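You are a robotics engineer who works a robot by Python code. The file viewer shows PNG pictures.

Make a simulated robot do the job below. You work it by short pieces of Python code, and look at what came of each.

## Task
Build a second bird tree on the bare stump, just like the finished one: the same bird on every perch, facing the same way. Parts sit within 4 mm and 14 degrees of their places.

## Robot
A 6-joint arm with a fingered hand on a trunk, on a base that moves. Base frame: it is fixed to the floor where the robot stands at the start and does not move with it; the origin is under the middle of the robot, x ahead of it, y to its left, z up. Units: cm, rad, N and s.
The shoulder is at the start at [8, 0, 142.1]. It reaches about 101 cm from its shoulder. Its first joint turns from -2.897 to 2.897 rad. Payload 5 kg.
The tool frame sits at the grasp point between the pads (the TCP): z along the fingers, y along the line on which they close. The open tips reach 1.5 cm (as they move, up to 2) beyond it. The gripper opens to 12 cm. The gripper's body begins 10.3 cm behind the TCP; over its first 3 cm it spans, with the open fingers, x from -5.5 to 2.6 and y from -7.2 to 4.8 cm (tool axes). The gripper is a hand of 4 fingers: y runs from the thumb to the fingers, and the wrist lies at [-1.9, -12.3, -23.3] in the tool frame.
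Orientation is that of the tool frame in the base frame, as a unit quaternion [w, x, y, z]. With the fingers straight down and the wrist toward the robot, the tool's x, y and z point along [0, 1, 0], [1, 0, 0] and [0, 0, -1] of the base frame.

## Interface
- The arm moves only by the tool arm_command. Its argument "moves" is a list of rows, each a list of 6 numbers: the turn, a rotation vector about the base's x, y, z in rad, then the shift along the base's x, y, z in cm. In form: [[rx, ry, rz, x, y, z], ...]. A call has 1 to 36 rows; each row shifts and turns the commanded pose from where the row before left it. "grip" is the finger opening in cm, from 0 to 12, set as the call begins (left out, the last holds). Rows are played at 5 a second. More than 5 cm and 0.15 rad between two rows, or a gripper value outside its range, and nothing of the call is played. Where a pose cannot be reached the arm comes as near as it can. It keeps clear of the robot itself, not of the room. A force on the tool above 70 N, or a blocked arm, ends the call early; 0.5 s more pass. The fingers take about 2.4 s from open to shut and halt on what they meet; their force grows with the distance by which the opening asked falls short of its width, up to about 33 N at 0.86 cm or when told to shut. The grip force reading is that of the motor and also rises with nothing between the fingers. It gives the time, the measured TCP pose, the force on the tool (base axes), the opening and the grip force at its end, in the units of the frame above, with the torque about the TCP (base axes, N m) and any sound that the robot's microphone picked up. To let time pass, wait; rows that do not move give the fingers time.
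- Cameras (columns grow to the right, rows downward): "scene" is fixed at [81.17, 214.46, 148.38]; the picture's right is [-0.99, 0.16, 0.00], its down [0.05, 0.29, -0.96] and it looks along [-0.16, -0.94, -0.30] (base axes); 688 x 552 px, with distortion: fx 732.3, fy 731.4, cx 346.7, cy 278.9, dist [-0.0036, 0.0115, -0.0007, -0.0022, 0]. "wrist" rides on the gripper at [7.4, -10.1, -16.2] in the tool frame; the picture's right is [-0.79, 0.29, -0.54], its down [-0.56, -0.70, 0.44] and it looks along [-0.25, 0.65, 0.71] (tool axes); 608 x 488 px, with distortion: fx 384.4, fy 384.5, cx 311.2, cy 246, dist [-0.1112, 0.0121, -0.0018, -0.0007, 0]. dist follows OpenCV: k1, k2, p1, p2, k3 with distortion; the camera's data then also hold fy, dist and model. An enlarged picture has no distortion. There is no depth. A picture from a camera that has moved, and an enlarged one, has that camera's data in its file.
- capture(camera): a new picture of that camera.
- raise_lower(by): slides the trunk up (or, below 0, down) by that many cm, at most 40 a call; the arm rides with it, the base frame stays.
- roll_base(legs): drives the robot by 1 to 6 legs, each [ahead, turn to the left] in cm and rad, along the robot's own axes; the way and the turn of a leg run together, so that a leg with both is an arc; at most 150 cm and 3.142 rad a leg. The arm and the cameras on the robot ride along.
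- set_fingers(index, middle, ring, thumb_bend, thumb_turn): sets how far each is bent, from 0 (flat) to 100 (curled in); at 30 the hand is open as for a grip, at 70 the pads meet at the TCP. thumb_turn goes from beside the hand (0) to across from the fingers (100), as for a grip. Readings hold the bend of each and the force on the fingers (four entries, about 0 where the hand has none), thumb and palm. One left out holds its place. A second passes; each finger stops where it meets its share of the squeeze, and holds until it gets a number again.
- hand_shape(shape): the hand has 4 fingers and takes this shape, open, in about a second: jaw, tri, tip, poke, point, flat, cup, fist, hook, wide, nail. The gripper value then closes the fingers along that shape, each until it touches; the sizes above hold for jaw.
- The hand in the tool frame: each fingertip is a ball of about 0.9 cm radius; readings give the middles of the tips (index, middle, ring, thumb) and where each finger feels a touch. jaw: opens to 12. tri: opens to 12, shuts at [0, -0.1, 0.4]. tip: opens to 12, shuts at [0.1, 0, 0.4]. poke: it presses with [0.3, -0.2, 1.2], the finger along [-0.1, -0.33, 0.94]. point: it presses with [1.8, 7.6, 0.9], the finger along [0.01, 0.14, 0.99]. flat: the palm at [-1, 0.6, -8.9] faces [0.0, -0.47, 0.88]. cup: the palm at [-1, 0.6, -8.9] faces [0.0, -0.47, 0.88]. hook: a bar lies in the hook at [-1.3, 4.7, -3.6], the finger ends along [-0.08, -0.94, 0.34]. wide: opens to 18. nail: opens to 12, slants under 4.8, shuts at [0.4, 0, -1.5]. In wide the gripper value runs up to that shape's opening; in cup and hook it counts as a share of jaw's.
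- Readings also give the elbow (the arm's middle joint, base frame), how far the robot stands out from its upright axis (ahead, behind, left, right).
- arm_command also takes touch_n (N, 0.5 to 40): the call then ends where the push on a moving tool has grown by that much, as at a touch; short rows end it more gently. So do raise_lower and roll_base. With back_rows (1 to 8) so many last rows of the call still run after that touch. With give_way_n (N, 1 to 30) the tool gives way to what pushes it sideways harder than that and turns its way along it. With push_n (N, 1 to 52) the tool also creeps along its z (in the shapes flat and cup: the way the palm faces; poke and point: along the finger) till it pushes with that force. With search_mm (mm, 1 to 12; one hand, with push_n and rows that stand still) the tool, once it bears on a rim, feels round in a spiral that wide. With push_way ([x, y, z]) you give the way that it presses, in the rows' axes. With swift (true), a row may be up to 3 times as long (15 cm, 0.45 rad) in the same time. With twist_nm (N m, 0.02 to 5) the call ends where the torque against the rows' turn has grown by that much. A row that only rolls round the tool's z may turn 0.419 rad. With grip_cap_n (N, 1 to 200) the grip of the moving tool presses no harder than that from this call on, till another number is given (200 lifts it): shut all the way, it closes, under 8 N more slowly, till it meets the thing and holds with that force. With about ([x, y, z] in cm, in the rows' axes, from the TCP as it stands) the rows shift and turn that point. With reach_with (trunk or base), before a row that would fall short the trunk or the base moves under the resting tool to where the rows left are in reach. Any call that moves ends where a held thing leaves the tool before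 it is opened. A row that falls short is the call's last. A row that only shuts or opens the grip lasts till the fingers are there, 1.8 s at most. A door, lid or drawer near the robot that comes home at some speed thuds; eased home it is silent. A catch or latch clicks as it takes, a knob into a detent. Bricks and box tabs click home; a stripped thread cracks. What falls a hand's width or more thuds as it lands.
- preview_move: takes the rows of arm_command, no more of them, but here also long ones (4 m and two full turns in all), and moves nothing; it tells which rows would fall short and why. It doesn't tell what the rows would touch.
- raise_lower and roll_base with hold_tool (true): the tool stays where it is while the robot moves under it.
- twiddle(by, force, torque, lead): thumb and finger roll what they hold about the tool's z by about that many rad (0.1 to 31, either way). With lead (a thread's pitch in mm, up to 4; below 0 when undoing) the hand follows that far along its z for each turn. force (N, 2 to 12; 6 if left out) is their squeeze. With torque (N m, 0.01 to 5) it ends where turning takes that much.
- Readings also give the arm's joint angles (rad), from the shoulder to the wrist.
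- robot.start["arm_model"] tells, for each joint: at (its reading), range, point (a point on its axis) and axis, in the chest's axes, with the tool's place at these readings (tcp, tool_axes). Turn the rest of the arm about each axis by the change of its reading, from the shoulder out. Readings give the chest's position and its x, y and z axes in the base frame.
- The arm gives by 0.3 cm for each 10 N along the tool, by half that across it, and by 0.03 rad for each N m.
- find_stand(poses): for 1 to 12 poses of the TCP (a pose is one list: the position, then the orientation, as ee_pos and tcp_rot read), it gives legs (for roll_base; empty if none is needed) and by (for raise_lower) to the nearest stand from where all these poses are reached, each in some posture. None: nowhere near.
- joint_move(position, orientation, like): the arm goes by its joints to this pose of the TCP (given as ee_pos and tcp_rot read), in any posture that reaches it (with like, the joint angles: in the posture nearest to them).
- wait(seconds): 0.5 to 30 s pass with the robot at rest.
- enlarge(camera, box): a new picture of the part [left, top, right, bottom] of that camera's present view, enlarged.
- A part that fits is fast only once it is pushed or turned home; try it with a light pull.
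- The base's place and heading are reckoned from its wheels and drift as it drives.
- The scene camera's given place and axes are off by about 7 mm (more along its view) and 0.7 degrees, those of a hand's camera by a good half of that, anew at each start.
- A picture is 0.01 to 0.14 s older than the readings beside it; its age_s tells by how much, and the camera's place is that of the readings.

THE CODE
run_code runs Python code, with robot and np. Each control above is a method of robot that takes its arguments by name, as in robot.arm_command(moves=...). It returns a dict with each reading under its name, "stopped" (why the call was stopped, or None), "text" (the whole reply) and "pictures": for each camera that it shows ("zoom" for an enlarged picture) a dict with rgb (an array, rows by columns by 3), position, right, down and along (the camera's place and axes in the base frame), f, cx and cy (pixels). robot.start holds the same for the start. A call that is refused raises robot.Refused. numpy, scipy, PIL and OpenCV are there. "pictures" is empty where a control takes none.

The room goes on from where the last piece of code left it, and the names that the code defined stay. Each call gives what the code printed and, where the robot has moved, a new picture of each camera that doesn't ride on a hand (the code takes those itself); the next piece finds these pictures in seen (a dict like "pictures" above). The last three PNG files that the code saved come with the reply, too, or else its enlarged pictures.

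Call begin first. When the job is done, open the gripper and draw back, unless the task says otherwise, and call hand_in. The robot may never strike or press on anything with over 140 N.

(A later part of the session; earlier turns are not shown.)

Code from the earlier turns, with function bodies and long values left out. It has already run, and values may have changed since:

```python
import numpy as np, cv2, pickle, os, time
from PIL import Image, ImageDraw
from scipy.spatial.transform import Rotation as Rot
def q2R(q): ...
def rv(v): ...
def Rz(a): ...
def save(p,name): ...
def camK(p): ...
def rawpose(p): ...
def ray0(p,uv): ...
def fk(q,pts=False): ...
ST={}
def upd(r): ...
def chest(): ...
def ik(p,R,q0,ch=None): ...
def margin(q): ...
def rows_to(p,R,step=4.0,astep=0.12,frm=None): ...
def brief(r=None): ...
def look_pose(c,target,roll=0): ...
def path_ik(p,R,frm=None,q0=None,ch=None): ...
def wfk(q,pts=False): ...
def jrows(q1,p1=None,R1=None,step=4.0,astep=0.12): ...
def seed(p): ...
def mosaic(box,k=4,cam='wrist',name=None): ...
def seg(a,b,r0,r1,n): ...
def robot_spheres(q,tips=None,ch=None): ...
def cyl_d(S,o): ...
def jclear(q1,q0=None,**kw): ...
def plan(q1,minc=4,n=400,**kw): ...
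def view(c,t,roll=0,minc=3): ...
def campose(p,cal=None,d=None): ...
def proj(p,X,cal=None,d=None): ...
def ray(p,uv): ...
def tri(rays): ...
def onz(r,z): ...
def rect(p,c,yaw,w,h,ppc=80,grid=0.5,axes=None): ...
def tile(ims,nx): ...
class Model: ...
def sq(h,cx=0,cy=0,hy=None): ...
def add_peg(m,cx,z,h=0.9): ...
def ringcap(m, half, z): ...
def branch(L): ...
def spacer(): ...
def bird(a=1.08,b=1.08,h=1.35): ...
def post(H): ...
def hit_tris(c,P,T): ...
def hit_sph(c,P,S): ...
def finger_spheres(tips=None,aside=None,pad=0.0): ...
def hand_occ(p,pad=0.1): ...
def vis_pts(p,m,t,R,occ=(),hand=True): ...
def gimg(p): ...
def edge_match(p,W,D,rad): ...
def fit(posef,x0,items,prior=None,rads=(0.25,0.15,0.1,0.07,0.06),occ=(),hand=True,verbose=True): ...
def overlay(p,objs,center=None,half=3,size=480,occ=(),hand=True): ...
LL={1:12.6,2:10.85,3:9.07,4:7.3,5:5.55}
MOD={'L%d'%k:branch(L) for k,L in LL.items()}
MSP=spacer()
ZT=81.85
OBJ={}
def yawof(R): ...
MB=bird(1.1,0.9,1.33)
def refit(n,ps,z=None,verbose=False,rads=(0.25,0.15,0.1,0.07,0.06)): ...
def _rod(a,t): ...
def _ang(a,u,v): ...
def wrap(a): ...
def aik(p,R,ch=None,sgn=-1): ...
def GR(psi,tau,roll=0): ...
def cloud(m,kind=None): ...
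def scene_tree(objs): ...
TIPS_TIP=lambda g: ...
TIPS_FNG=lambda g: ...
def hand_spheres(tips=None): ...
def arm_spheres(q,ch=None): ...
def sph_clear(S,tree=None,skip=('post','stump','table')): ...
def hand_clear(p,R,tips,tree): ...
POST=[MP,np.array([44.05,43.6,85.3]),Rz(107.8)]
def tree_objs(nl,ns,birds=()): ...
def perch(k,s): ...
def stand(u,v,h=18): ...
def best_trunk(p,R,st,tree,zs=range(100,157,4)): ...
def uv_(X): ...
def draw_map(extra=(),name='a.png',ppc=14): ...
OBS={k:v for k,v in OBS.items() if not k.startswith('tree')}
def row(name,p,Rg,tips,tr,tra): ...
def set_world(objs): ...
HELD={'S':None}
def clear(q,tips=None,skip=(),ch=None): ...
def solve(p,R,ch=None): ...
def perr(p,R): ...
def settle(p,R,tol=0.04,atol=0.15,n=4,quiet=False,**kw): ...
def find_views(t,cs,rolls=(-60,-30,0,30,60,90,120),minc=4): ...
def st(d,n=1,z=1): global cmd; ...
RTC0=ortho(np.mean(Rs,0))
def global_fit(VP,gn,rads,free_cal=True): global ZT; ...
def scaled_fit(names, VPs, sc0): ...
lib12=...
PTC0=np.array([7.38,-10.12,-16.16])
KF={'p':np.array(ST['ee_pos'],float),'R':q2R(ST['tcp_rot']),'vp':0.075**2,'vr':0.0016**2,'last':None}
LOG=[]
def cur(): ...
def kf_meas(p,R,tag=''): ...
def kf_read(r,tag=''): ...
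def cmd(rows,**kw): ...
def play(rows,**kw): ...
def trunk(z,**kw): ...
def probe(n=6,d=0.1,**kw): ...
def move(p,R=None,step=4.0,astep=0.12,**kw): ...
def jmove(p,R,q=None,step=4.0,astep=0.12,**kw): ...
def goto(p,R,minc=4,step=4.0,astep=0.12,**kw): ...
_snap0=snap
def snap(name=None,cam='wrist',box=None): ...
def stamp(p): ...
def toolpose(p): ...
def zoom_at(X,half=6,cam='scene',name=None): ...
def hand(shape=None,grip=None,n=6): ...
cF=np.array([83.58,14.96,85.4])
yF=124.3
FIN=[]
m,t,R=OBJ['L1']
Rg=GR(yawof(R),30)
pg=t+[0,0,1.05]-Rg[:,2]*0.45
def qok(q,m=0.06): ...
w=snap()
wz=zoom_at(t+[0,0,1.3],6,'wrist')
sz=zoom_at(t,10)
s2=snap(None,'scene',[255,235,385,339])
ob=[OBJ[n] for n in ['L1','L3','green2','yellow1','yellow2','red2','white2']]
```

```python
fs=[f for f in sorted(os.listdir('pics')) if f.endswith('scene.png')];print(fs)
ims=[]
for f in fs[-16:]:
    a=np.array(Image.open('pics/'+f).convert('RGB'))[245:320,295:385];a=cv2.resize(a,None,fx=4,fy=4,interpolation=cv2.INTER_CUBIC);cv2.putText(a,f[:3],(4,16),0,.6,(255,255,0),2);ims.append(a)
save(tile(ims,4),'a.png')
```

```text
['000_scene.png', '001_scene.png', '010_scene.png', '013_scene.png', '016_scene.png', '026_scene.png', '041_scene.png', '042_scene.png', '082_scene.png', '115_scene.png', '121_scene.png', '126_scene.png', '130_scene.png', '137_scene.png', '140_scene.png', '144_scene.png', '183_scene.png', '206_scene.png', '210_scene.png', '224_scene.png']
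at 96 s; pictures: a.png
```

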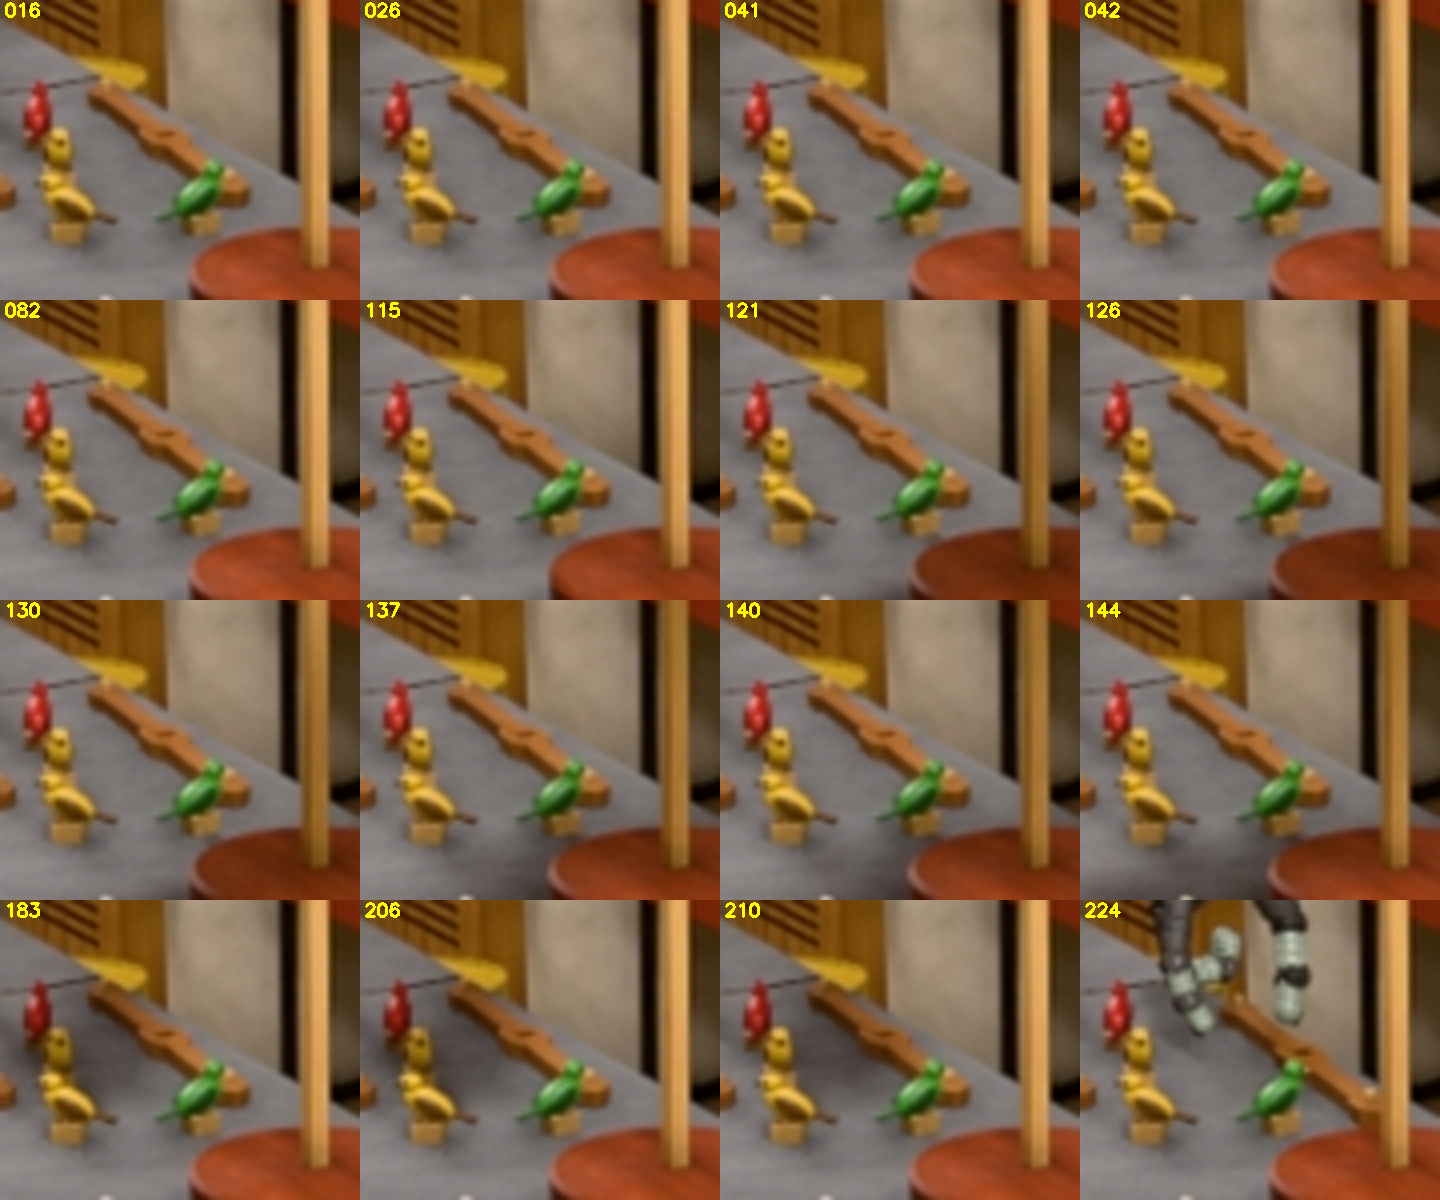

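```python
def ov2px(p,q,center,half,size):
    uv=proj(p,center)[0];hw=half*p['f']/((np.array(center)-campose(p)[0])@campose(p)[1][:,2]);k=size/2/hw
    return (np.array(q,float)-size/2)/k+uv
cc=t+[4,5,2]
h=onz(ray(w,ov2px(w,(288,527),cc,18,800)),ZT+1.35);a=onz(ray(w,ov2px(w,(28,420),cc,18,800)),ZT+2.2);b=onz(ray(s2,ov2px(s2,(463,310),cc,17,800)),ZT+2.2)
print(h,a,b,np.degrees(np.arctan2(*(a-h)[1::-1])))
OBJ['L1'][1]=np.array([*h[:2],ZT]);OBJ['L1'][2]=Rz(np.degrees(np.arctan2(*(a-h)[1::-1])))
refit('L1',[w,s2],verbose=True,rads=(0.4,0.25,0.15,0.1))
move(cur()[0]+[0,0,5]);brief()
set_world(list(OBJ.values())+FIN)
m,t,R=OBJ['L1'];Rg=GR(yawof(R),30);pg=t+[0,0,1.05]-Rg[:,2]*0.45;print(uv_(t))
for dz in (0,2,4,8,15,30):
    q=aik(pg+[0,0,dz],Rg);print(dz,q,clear(q))
print(robot.preview_move(moves=rows_to(pg+[0,0,7],Rg)+[[0,0,0,0,0,-3.5]]*2)['text'])
```

```text
[44.447 12.305 83.073] [41.866 24.689 83.923] [47.103 -0.074 83.923] 101.77355126125732
   fit [(31, 320, 349, 0.16), (34, 437, 474, 0.27)]
L1 [ 44.44   12.372  81.823 102.022] moved [-0.007  0.067  0.1    0.249]
t 97.4 pos [47.88, 6.64, 90.11] F [-0.3, -0.7, 0.4] T [-0.01, 0.04, 0.01] open 4.94 gf 0.0 ff [0.0, 0.0, 0.0, 0.0, 0.1, 0.1] stop None
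[[46.088 -1.966 81.823]]
0 [ 0.129 -0.204  0.     1.511  0.805 -0.927 -0.535] (0.20013916681721466, 'table')
2 [ 0.129 -0.221  0.     1.588  0.774 -0.969 -0.483] (1.568456591244035, 'parts')
4 [ 0.129 -0.235  0.     1.661  0.748 -1.011 -0.435] (3.2102686137417913, 'parts')
8 [ 0.129 -0.255  0.     1.796  0.704 -1.098 -0.347] (7.005319033577678, 'parts')
15 [ 0.129 -0.262  0.     2.007  0.651 -1.257 -0.208] (12.55738710014112, 'parts')
30 [ 0.129 -0.143  0.     2.368  0.616 -1.646  0.076] (25.946518500936847, 'parts')
every row is in reach
fingertips at the last pose, as now bent (base frame): [[47.9, 13.1, 82.8], [45.0, 8.3, 87.5], [45.1, 6.0, 87.2], [41.1, 11.6, 82.9]]
at 97 s; pictures: scene
```

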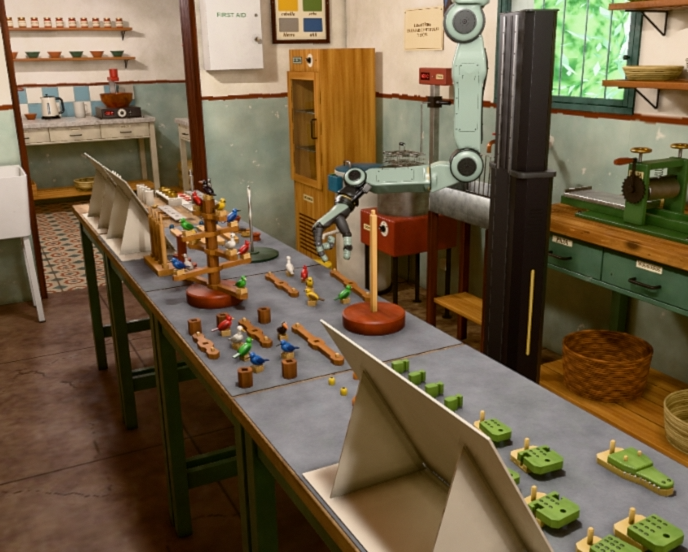

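```python
lib13=r'''
def qok(q,m=0.06):
    return q is not None and margin(q)>m and q[3]>0.42 and abs(q[5])>0.2 and q[1]>-0.25
def lin_check(p,R,tips=None):
    p0,R0=cur();out=[]
    for row in rows_to(p,R,1.0,0.05):
        p0=p0+row[3:];R0=rv(row[:3])@R0;q=aik(p0,R0)
        if not qok(q,0.03): raise RuntimeError('line leaves reach at %s %s'%(p0,q))
        out.append(clear(q,tips))
    return min(out)
def lin(p,R=None,minc=1.0,**kw):
    if R is None: R=cur()[1]
    c=lin_check(p,R)
    if c[0]<minc: raise RuntimeError('line too close %s'%(c,))
    return move(p,R,**kw)
def look_at_part(n,half=None,show='a.png',rads=(0.25,0.15,0.1,0.07),scene=True):
    m,t,R=OBJ[n];half=half or (9 if n[0]=='L' else 4.5);cc=t+[0,0,1.3]
    ps=[zoom_at(cc,half,'wrist')]+([zoom_at(cc,half)] if scene else [])
    old=t.copy();refit(n,ps,verbose=True,rads=rads,z=t[2])
    if show: save(tile([overlay(p,[OBJ[n]],center=cc,half=half*.8,size=560) for p in ps],2),show)
    return ps
'''
open('lib13.py','w').write(lib13); exec(lib13)
lin(pg+[0,0,2.2],Rg,step=2);probe(2)
ps=look_at_part('L1');print(perr(pg+[0,0,2.2],Rg))
```

```text
fit [(35, 179, 180, 0.21), (36, 311, 385, 0.32)]
L1 [ 44.52  12.25  81.87 102.  ] moved [ 0.081 -0.122  0.047 -0.022]
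(array([ 0.036, -0.023,  0.026]), array([-0.025,  0.022, -0.023]))
at 100 s; pictures: scene, a.png
```

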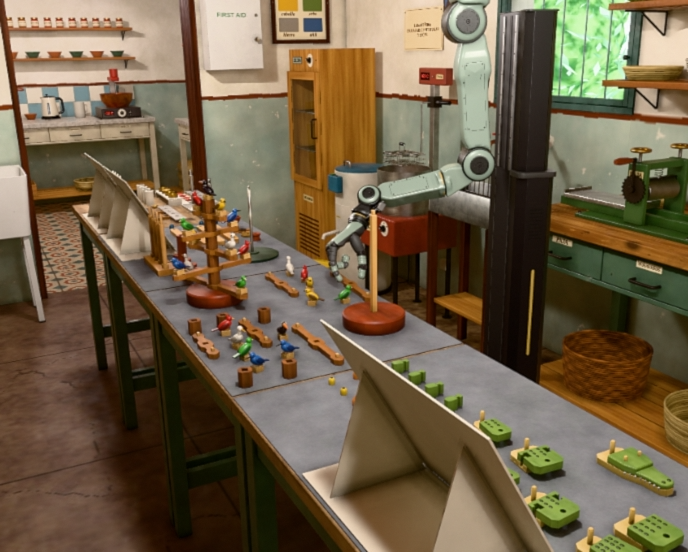

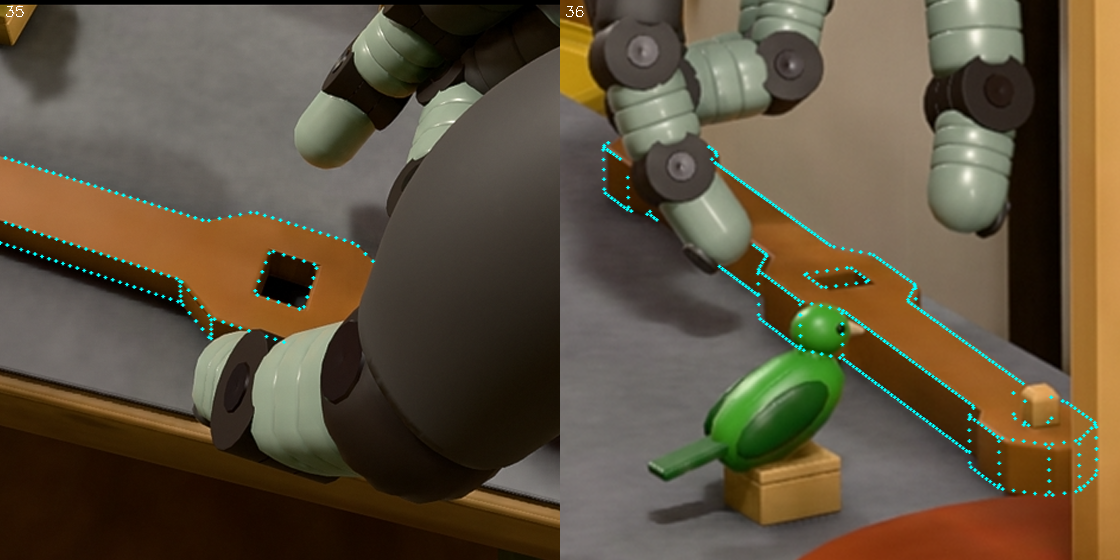

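```python
m,t,R=OBJ['L1'];Rg=GR(yawof(R),30);PIN=np.array([0.06,-0.04,0.45])
pg=np.r_[t[:2],81.8+1.05]-Rg@PIN
hand(grip=4.3,n=3)
move(pg+[0,0,0.5],Rg,step=0.6,touch_n=3);brief()
for i in range(8):
    r=cmd([[0,0,0,0,0,-0.1],[0]*6,[0]*6,[0]*6]);print('ball z %.2f'%(cur()[0]+cur()[1]@PIN)[2],r.get('mean force'),r['contact_force'],r['finger forces'])
    if max(r['finger forces'][:5])>0.5 or r['mean force'][2]>1.5: break
print(r['text'])
sz=zoom_at(t+[0,0,1],5,name='a.png')
```

```text
hand tip 4.04 [55.0, 93.0, 95.0, 57.0, 100.0] [[0.09, 3.08, 0.45], [-1.25, -0.48, -5.68], [-3.35, -0.81, -6.63], [0.02, -3.15, 0.36]]
t 102.0 pos [44.83, 11.97, 83.67] F [0.3, 0.1, 0.2] T [0.04, 0.0, -0.03] open 4.02 gf 0.1 ff [0.1, 0.0, 0.0, 0.1, 0.6, 0.1] stop None
ball z 83.24 [0.47, -0.53, 1.76] [0.5, -0.3, 1.4] [0.3, 0.1, 0.0, 0.1, 1.5, 0.0]
t: 102.9
ee_pos: [44.61, 11.9, 83.52]
tcp_rot: [-0.201, 0.608, 0.751, 0.161]
contact_force: [0.5, -0.3, 1.4]
mean force: [0.47, -0.53, 1.76]
torque: [-0.01, 0.04, 0.01]
opening: 4.2
grasp_force: 0.1
shape: tip
bend: [55.0, 93.0, 95.0, 56.0, 100.0]
finger forces: [0.3, 0.1, 0.0, 0.1, 1.5, 0.0]
fingertips: [[0.09, 3.08, 0.45], [-1.25, -0.48, -5.68], [-3.35, -0.81, -6.63], [0.04, -3.09, 0.28]]
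touch: [-, -, -, [-0.77, -3.32, 1.38]]
joint angles: [0.129, -0.201, 0.0, 1.518, 0.796, -0.937, -0.524]
elbow: [3.59, 0.69, 114.8]
joints allow a turn about the tool's z of: [3.316, -2.443]
trunk travel left (down, up): [-83.5, 0.5]
robot x, y, heading: [0.3, -0.17, 0.003]
stands out: [51.1, 29.6, 33.8, 33.8]
chest position: [0.06, 0.1, 155.7]
chest axes: [[1.0, 0.0, 0.0], [0.0, 1.0, 0.0001], [0.0, -0.0001, 1.0]]
at 103 s; pictures: scene, a.png
```

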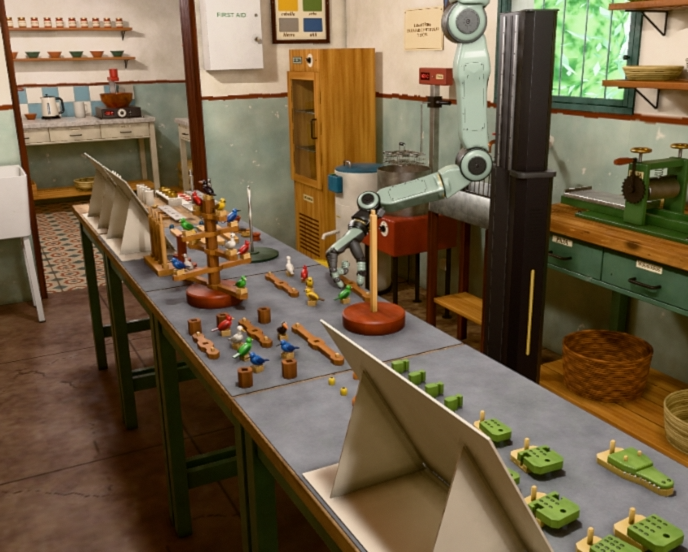

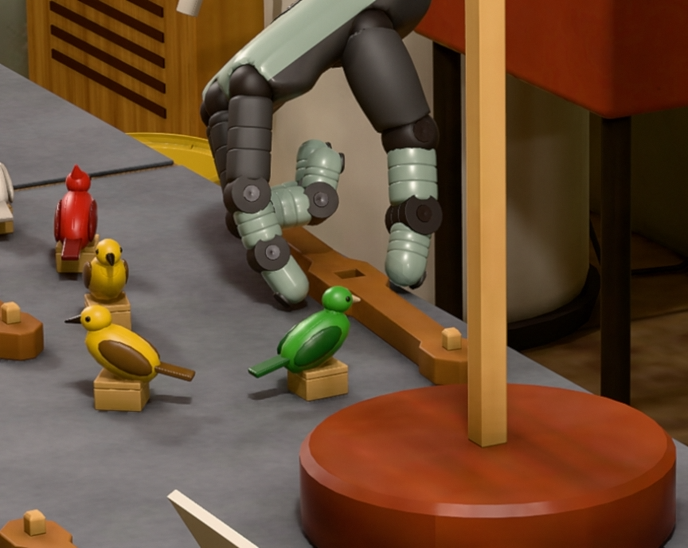

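```python
r=cmd([[0,0,0,0,0,0.1],[0]*6,[0]*6]);print(r['finger forces'],r.get('touch'),(cur()[0]+cur()[1]@PIN))
r=cmd([[0]*6]*10,grip=0,grip_cap_n=6);brief();print(r['fingertips'],r.get('touch'),r.get('mean force'))
r=cmd([[0]*6]*5);brief();print(r['fingertips'],r.get('touch'),r.get('mean force'))
```

```text
[0.0, 0.0, 0.0, 0.0, 0.0, 0.0] None [44.53  12.243 83.335]
t 106.6 pos [44.56, 12.0, 83.67] F [-0.3, 0.6, 0.7] T [-0.04, -0.01, 0.02] open 2.61 gf 6.2 ff [5.6, 0.0, 0.0, 0.1, 5.6, 0.0] stop None
[[0.06, 2.17, 0.45], [-1.11, -0.27, -7.07], [-3.31, -0.51, -7.8], [0.01, -2.55, 0.34]] [[0.06, 1.52, 0.57], None, None, [-0.03, -1.67, 0.4]] [0.09, 0.01, 0.24]
t 107.7 pos [44.56, 12.0, 83.67] F [0.2, -0.8, -0.3] T [0.02, 0.0, 0.0] open 2.61 gf 6.0 ff [5.9, 0.0, 0.0, 0.0, 5.6, 0.0] stop None
[[0.06, 2.17, 0.45], [-1.11, -0.27, -7.07], [-3.31, -0.51, -7.8], [0.01, -2.55, 0.34]] [[0.15, 1.5, 0.53], None, None, [0.03, -1.75, 0.39]] [0.64, -0.11, 0.24]
at 108 s; pictures: scene
```

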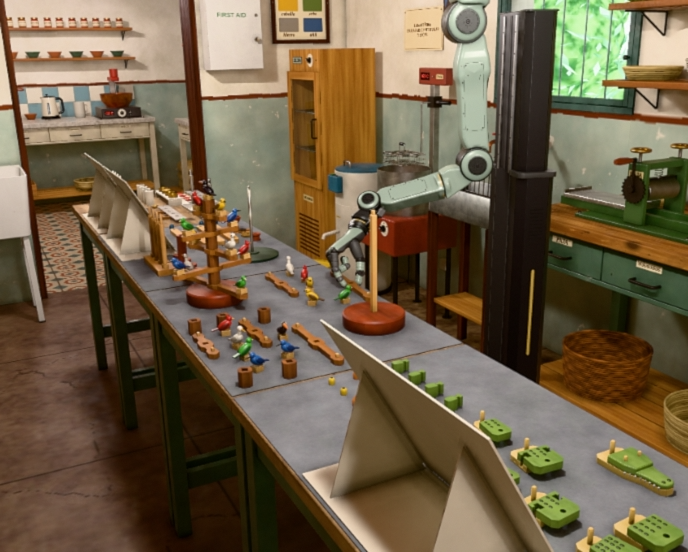

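```python
lib14=r'''
INH={}
def set_held(n):
    m,t,R=OBJ[n];a,B=cur();INH.update(n=n,m=m,t=B.T@(t-a),R=B.T@R,R0=B.T@R,t0=B.T@(t-a));held_spheres()
def held_spheres():
    C=cloud(INH['m']);C=C[np.random.default_rng(0).choice(len(C),250)];HELD['S']=np.c_[C@INH['R'].T+INH['t'],np.full(len(C),0.25)]
def held_world(tool=None):
    a,B=tool if tool is not None else cur();return a+B@INH['t'],B@INH['R']
def fit_held(ps,rads=(0.25,0.15,0.1,0.07,0.05),sp=0.3,sr=4,occ=(),verbose=True,scene_shift=0.05):
    m=INH['m'];t0,R0=INH['t'].copy(),INH['R'].copy();c0=np.array([0,0,1.0]);pc=t0+R0@c0
    def loc(x):
        R=cv2.Rodrigues(np.radians(x[3:6]))[0]@R0;return pc+x[:3]-R@c0,R
    def posef(x,k):
        a,B=toolpose(ps[k]);t,R=loc(x);return a+B@t+(x[6:9] if ps[k]['cam']=='scene' else 0),B@R
    x=fit(posef,np.zeros(9),[(p,m) for p in ps],prior=lambda x:np.r_[x[:3]/sp*2,x[3:6]/sr*2,x[6:]/scene_shift*2],rads=rads,occ=occ,verbose=verbose)
    INH['t'],INH['R']=loc(x);held_spheres();t,R=held_world();INH['sshift']=x[6:9]
    if verbose: print('held: change',x[:6],'scene shift',x[6:],'| in tool',INH['t'],'| world',t,'yaw %.2f'%yawof(R),'tilt',np.degrees(R[:2,2]))
    return x
def show_held(ps,half=5,size=560,others=(),center=None):
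    ims=[]
    for p in ps:
        t,R=held_world(toolpose(p));t=t+(INH.get('sshift',0) if p['cam']=='scene' else 0);o=[(INH['m'],t,R)]+list(others)
        ims.append(overlay(p,o,center=t+[0,0,0.7] if center is None else center,half=half,size=size,occ=o))
    return ims
'''
open('lib14.py','w').write(lib14); exec(lib14)
set_held('L1');print(INH['t'])
cmd([[0,0,0,0,0,0.3]]*4+[[0,0,0,0,0,0.6]]*3+[[0]*6]*3);brief();print(ST['fingertips'],ST.get('touch'),ST.get('mean force'))
t,R=held_world()
ps=[zoom_at(t,7,'wrist'),snap(),zoom_at(t,12)]
fit_held(ps,scene_shift=0.2)
save(tile(show_held(ps[:1],5)+show_held(ps[1:],13),3),'a.png')
```

```text
[-0.664 -0.047  1.723]
t 109.8 pos [44.63, 12.01, 86.7] F [-0.4, 0.7, -0.2] T [-0.01, 0.02, 0.01] open 2.79 gf 5.7 ff [5.6, 0.1, 0.0, 0.1, 5.6, 0.0] stop None
[[0.06, 2.17, 0.45], [-1.11, -0.27, -7.07], [-3.31, -0.51, -7.8], [0.11, -2.49, 0.32]] [[0.12, 1.46, 0.44], None, None, [0.07, -1.66, 0.46]] [0.07, -0.12, -0.48]
   fit [(38, 127, 127, 0.27), (39, 275, 301, 0.21), (40, 275, 305, 0.31)]
held: change [ 0.013 -0.017 -0.058 -0.471  0.271  0.844] scene shift [-0.207  0.121 -0.096] | in tool [-0.647 -0.064  1.668] | world [44.489 12.229 84.915] yaw 101.04 tilt [ 0.075 -0.262]
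at 110 s; pictures: scene, a.png
```

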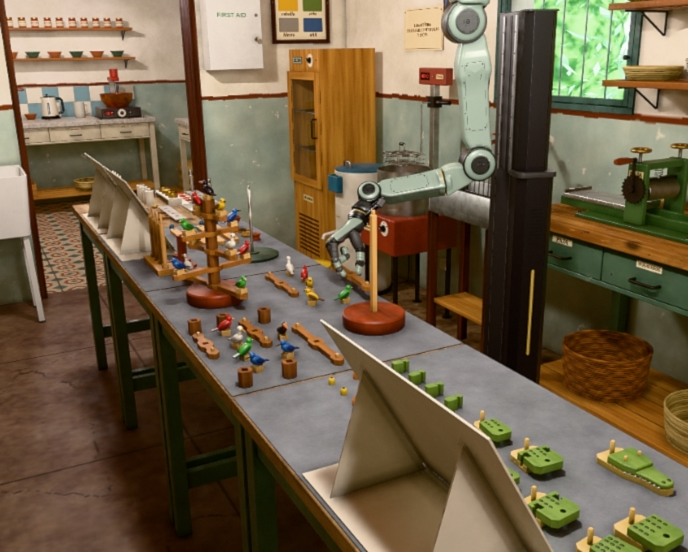

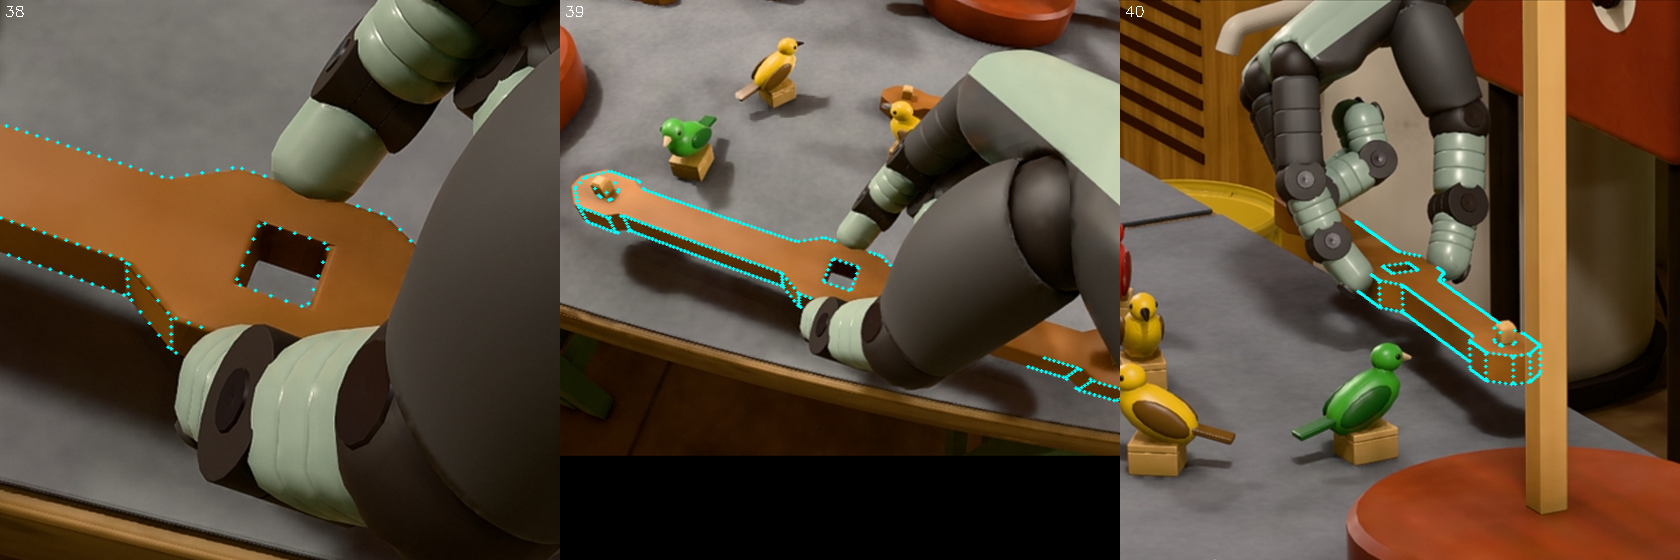

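```python
t,R=held_world()
a=rect(ps[0],t+R[:,2]*1.3,0,10,5,130,axes=(-R[:,0],-R[:,1]));b=rect(ps[1],t+R[:,2]*1.3+R[:,0]*12,0,10,4,130,axes=(-R[:,0],-R[:,1]))
save(np.vstack([a,b]),'a.png')
def tool_for(t,R):
    B=R@INH['R'].T;return t-B@INH['t'],B
del OBJ['L1'];set_world(list(OBJ.values())+FIN)
lin(cur()[0]+[1.5,0,4.5],step=1.5,minc=0.5)
ph,Rh=tool_for(POST[1]+[0,0,29.0],POST[2]);q,_=solve(ph,Rh);print(q,clear(q),[ (v,jclear(v)) for v in plan(q,3)])
```

```text
[-0.753  0.176  0.     2.101  0.11  -1.479  0.642] (2.8145949258431897, 'parts') [(array([-0.176,  0.073,  0.   ,  1.996,  0.385, -1.1  ,  0.239]), (2.5355915714567216, 'parts')), (array([-0.753,  0.176,  0.   ,  2.101,  0.11 , -1.479,  0.642]), (-0.14788500059460724, 'parts'))]
at 111 s; pictures: scene, a.png
```

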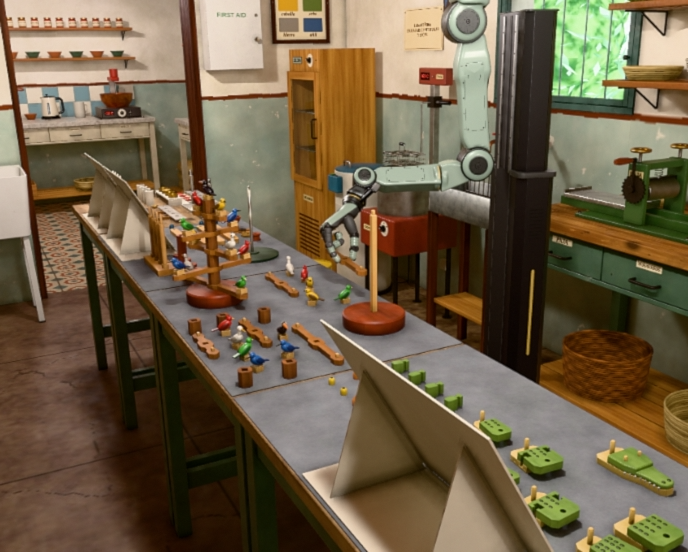

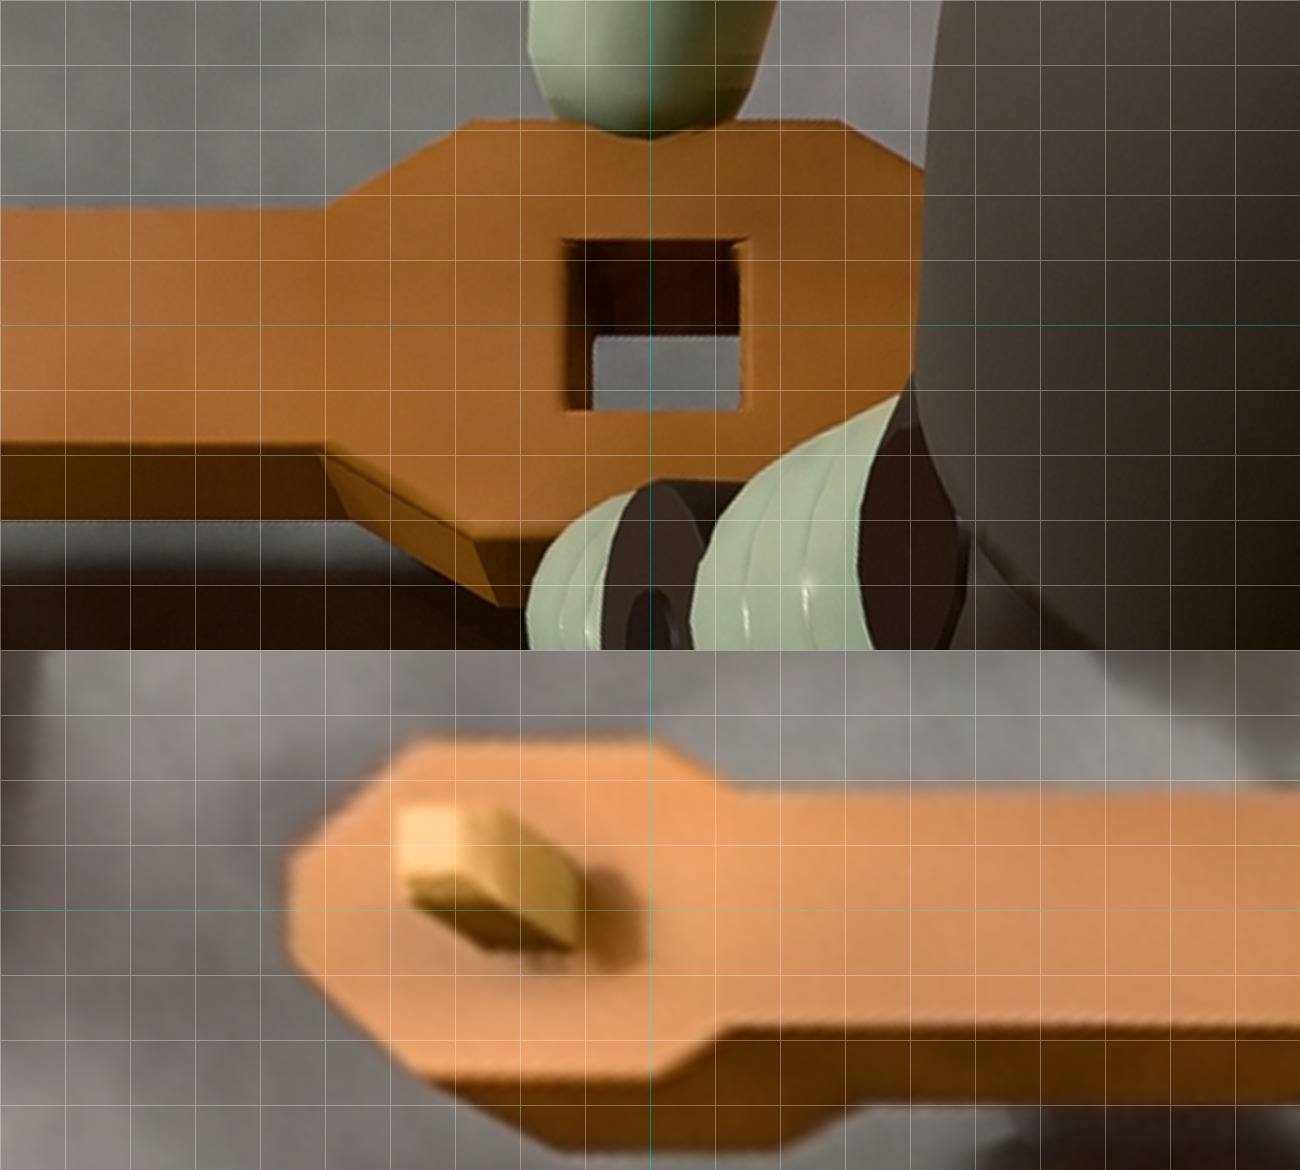

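```python
BH=1.38;SH=3.63;LL={1:12.66,2:10.9,3:9.1,4:7.33,5:5.57}
MOD={'L%d'%k:branch(L) for k,L in LL.items()};MSP=spacer();MP=post(25.12)
for n in OBJ:
    if n[0]=='L': OBJ[n][0]=MOD[n]
    if n[:2]=='sp': OBJ[n][0]=MSP
POST[0]=MP;INH['m']=MOD['L1'];set_world(list(OBJ.values())+FIN)
ph,Rh=tool_for(POST[1]+[0,0,29.0],POST[2])
lin(np.array([49,17,ph[2]+1]),Rh,step=2.5,minc=2)
lin(ph,Rh,step=2.5,minc=2)
probe(4);brief();print(ST['fingertips'])
t,R=held_world()
ps=[zoom_at(t,7,'wrist'),snap(),zoom_at(t,12)]
fit_held(ps,scene_shift=0.2,rads=(0.35,0.25,0.15,0.1,0.07),occ=[POST])
save(tile(show_held(ps[:1],5,others=[POST])+show_held(ps[1:2],13,others=[POST])+show_held(ps[2:],7,others=[POST]),3),'a.png')
```

```text
t 118.4 pos [44.2, 43.42, 116.25] F [0.1, -0.3, -0.2] T [-0.03, -0.02, -0.01] open 2.89 gf 6.3 ff [5.7, 0.0, 0.0, 0.1, 5.5, 0.1] stop None
[[0.12, 2.16, 0.53], [-1.11, -0.27, -7.07], [-3.31, -0.51, -7.8], [0.11, -2.49, 0.32]]
   fit [(41, 129, 130, 0.58), (42, 273, 303, 0.29), (43, 342, 375, 0.59)]
held: change [-0.109  0.066  0.094  0.075  0.035 -1.418] scene shift [-0.297  0.105  0.198] | in tool [-0.756  0.013  1.762] | world [ 44.185  43.606 114.262] yaw 108.82 tilt [-0.561 -0.385]
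at 118 s; pictures: scene, a.png
```

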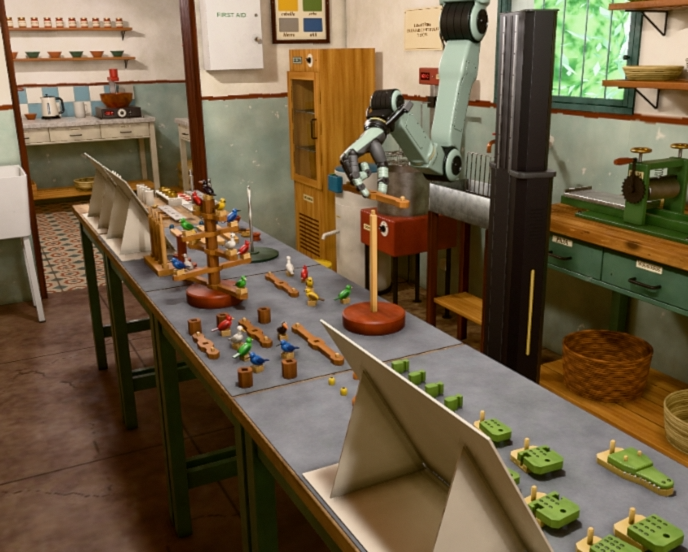

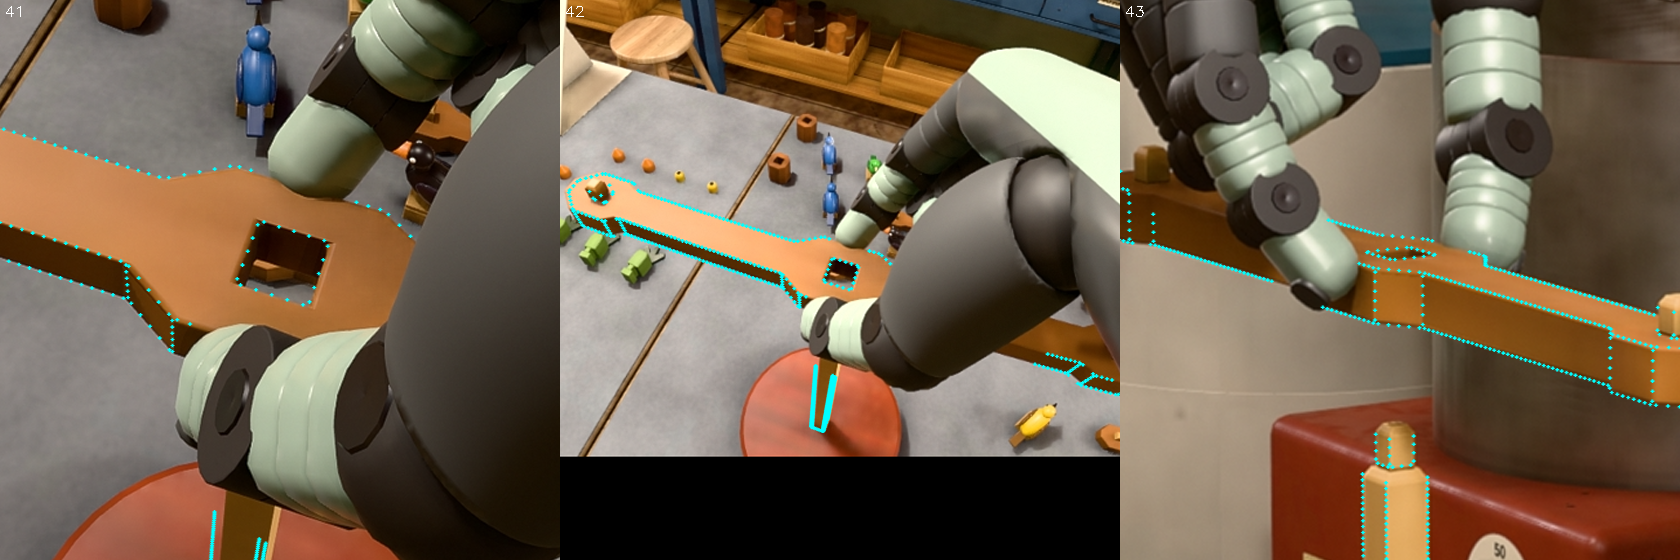

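```python
lib15=r'''
def locate(ps,objs,rads=(0.5,0.3,0.2,0.12,0.08),sp=0.2,sr=0.006,verbose=True,x0=None):
    """correction of the tool pose (shift, turn about the TCP) from wrist pictures of fixed objects"""
    a,B=toolpose(ps[0]);items=[];occ=list(objs)
    if INH.get('m') is not None and HELD['S'] is not None: occ.append((INH['m'],*held_world((a,B))))
    for p in ps:
        for o in objs:
            if vis_pts(p,*o,occ).sum()>15: items.append((p,o[0],o))
    def posef(x,k):
        D=cv2.Rodrigues(x[3:6])[0];m,t,R=items[k][2];return a+D.T@(t-a-x[:3]),D.T@R
    occ2=occ[len(objs):]
    x=fit(posef,np.zeros(6) if x0 is None else x0,[i[:2] for i in items],prior=lambda x:np.r_[x[:3]/sp*2,x[3:]/sr*2],rads=rads,occ=occ2,verbose=verbose)
    if verbose: print('tool correction',x[:3],np.degrees(x[3:]))
    return x
def apply_corr(ps,x):
    for p in ps:
        a,B=toolpose(p);a=a+x[:3];B=rv(x[3:])@B;p['tool']=(a,B)
        if p['cam']=='wrist': p['_raw']=(a+B@PTC0,B@RTC0)
def wmosaic(box,k=2):
    p=mosaic(box,k);stamp(p);return p
'''
open('lib15.py','w').write(lib15); exec(lib15)
wm=wmosaic([0,40,420,488],2)
print(wm['_raw'][0],rawpose(wm)[0],np.degrees(Rot.from_matrix(wm['_raw'][1]@rawpose(wm)[1].T).as_rotvec()))
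objs=[POST]+[OBJ[n] for n in ['sp1','sp2','blue1','blue2']]
x=locate([wm],objs)
fit_held([wm,ps[0]],rads=(0.3,0.2,0.15,0.1,0.07))
im=overlay(wm,objs+[(INH['m'],*held_world())],center=cur()[0]+[0,4,-1],half=13,size=1300);save(im,'a.png')
for l in LOG[-12:]: print(l[0],l[1],l[2],np.degrees(l[3]),round(l[4],3))
```

```text
mosaic id 45 (1022, 953, 3)
[ 35.171  38.618 133.856] [ 35.14  38.56 133.8 ] [-0.134 -0.073  0.011]
   fit [(45, 343, 343, 0.15), (45, 287, 289, 0.26), (45, 287, 289, 0.27), (45, 42, 43, 0.72), (45, 35, 35, 1.07)]
tool correction [-0.17   0.149  0.141] [ 0.031  0.091 -0.043]
   fit [(45, 242, 255, 0.48), (41, 129, 130, 0.41)]
held: change [-0.062  0.098  0.183 -0.344  1.744 -1.17 ] scene shift [0. 0. 0.] | in tool [-0.791  0.126  1.959] | world [ 44.27   43.706 114.074] yaw 109.68 tilt [-0.822 -2.328]
102.0 cmd [ 0.213 -0.018 -0.04 ] [-0.099  0.086 -0.126] 0.025
102.9 cmd [-0.028 -0.086 -0.086] [-0.17   0.105  0.066] 0.024
103.6 cmd [-0.106  0.032 -0.038] [0.025 0.092 0.141] 0.023
109.8 cmd [0.004 0.029 0.006] [0.022 0.084 0.128] 0.024
109.8 pic [-0.194 -0.085 -0.139] [-0.022 -0.    -0.104] 0.023
111.2 cmd [0.07  0.014 0.277] [-0.157  0.078  0.044] 0.024
113.8 cmd [ 0.01 -0.03 -0.06] [-0.157 -0.033 -0.219] 0.061
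116.5 cmd [0.037 0.084 0.03 ] [-0.004  0.13  -0.095] 0.072
116.9 cmd [ 0.109 -0.156 -0.014] [ 0.201 -0.076 -0.009] 0.052
117.9 cmd [ 0.084 -0.105  0.04 ] [ 0.138 -0.052 -0.006] 0.043
118.4 cmd [-0.067  0.031  0.09 ] [ 0.104 -0.039 -0.005] 0.038
118.4 pic [-0.063 -0.022 -0.068] [ 0.16   0.087 -0.013] 0.034
at 118 s; pictures: a.png
```

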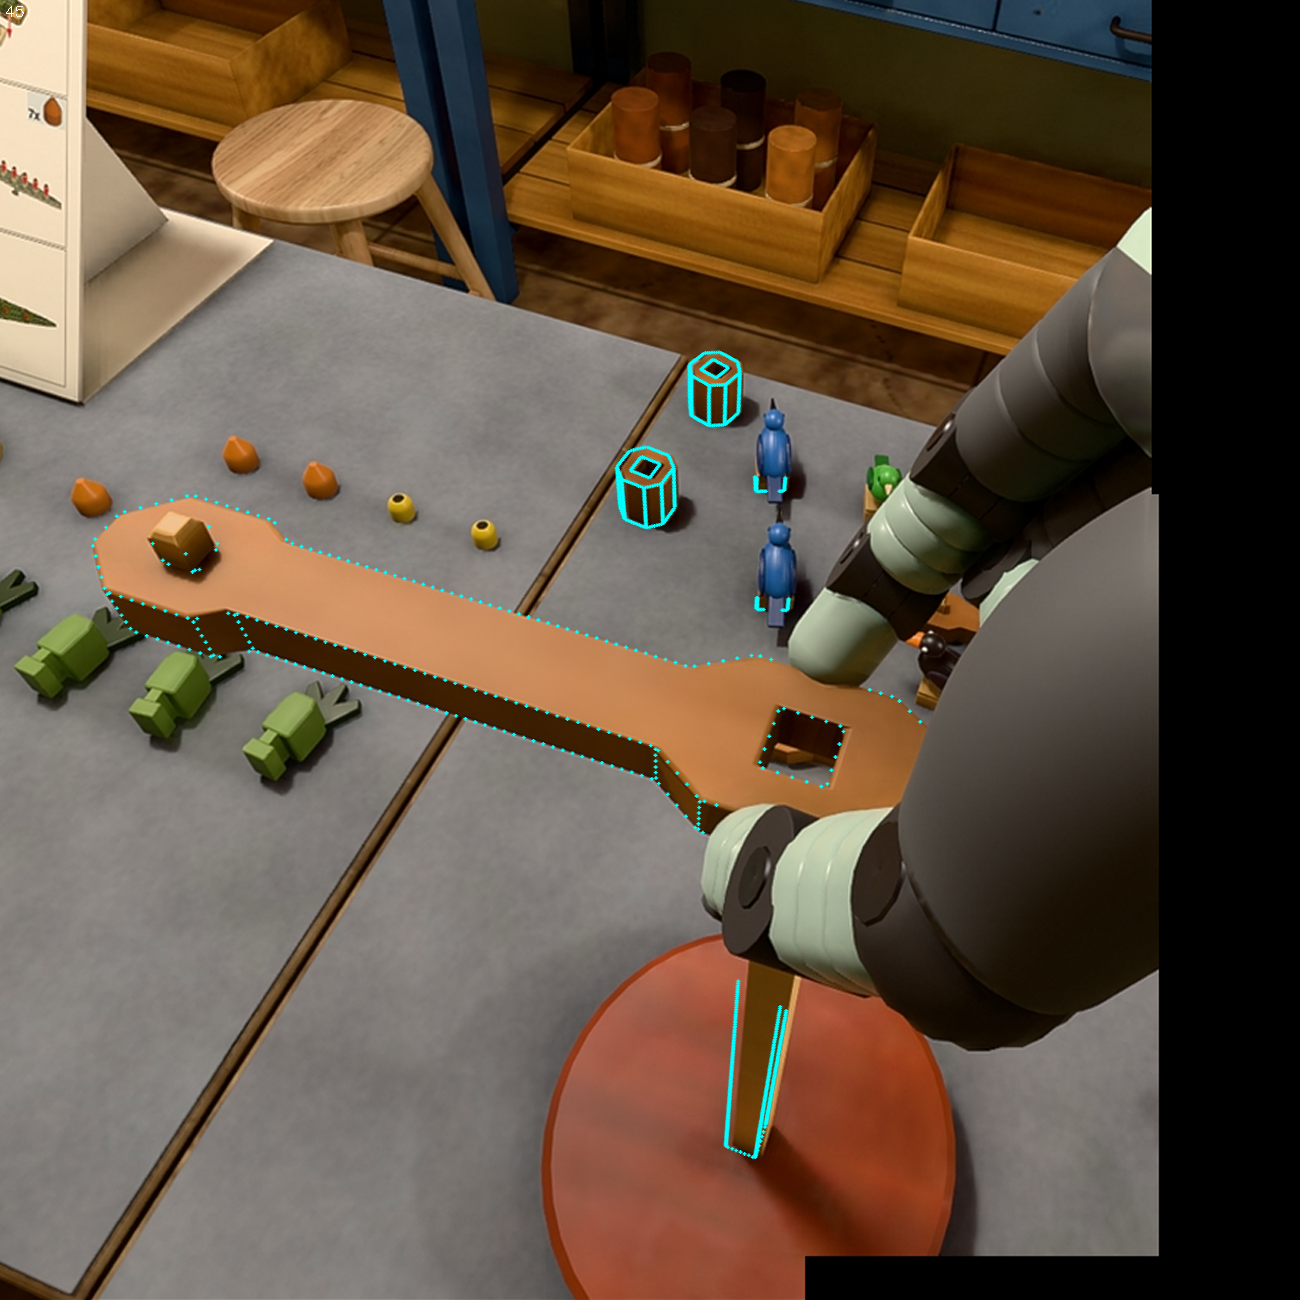

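```python
fit_held([wm,ps[0],ps[2]],rads=(0.3,0.2,0.15,0.1,0.07),scene_shift=0.2,occ=[POST])
CV=[(wm,ps[0],ps[2])]
def calview():
    probe(8);a=wmosaic([0,40,420,488],2);t,R=held_world();b=zoom_at(t,7,'wrist');c=zoom_at(t,15);CV.append((a,b,c));print(ST['fingertips'],ST['joint angles'])
lin(cur()[0]+[0,0,1],minc=2)
def held_to(t,yaw,minc=2.5):
    p,R=tool_for(np.array(t,float),Rz(yaw));lin(p,R,step=2.5,astep=0.08,minc=minc)
held_to([58,32,116],165);calview()
held_to([58,30,116],108);held_to([58,30,116],55);calview()
held_to([57,20,102],60);calview()
save(tile([c[0]['rgb'][::2,::2] for c in CV],4),'a.png')
```

```text
fit [(45, 234, 255, 0.46), (41, 128, 130, 0.47), (43, 324, 380, 0.57)]
held: change [ 0.047 -0.073 -0.134  0.111 -1.533  0.95 ] scene shift [-0.299  0.114  0.239] | in tool [-0.767  0.043  1.812] | world [ 44.209  43.63  114.213] yaw 108.90 tilt [-0.79  -0.684]
mosaic id 47 (1022, 953, 3)
[[0.12, 2.16, 0.53], [-1.11, -0.27, -7.07], [-3.31, -0.51, -7.8], [0.11, -2.49, 0.32]] [-0.278, 0.707, 0.0, 1.278, 0.845, -1.89, -0.534]
mosaic id 51 (1022, 953, 3)
[[0.12, 2.16, 0.53], [-1.11, -0.27, -7.07], [-3.31, -0.51, -7.8], [0.11, -2.49, 0.32]] [-0.67, 0.258, 0.0, 2.061, -0.473, -1.653, 1.262]
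  KF rot jump [-0.078  0.25  -0.522]
  KF rot jump [0.038 0.078 0.551]
mosaic id 55 (1022, 953, 3)
[[0.12, 2.16, 0.53], [-1.11, -0.27, -7.07], [-3.31, -0.51, -7.8], [0.11, -2.49, 0.32]] [-0.426, -0.044, 0.0, 1.986, -0.276, -1.206, 1.134]
at 145 s; pictures: scene, a.png
```

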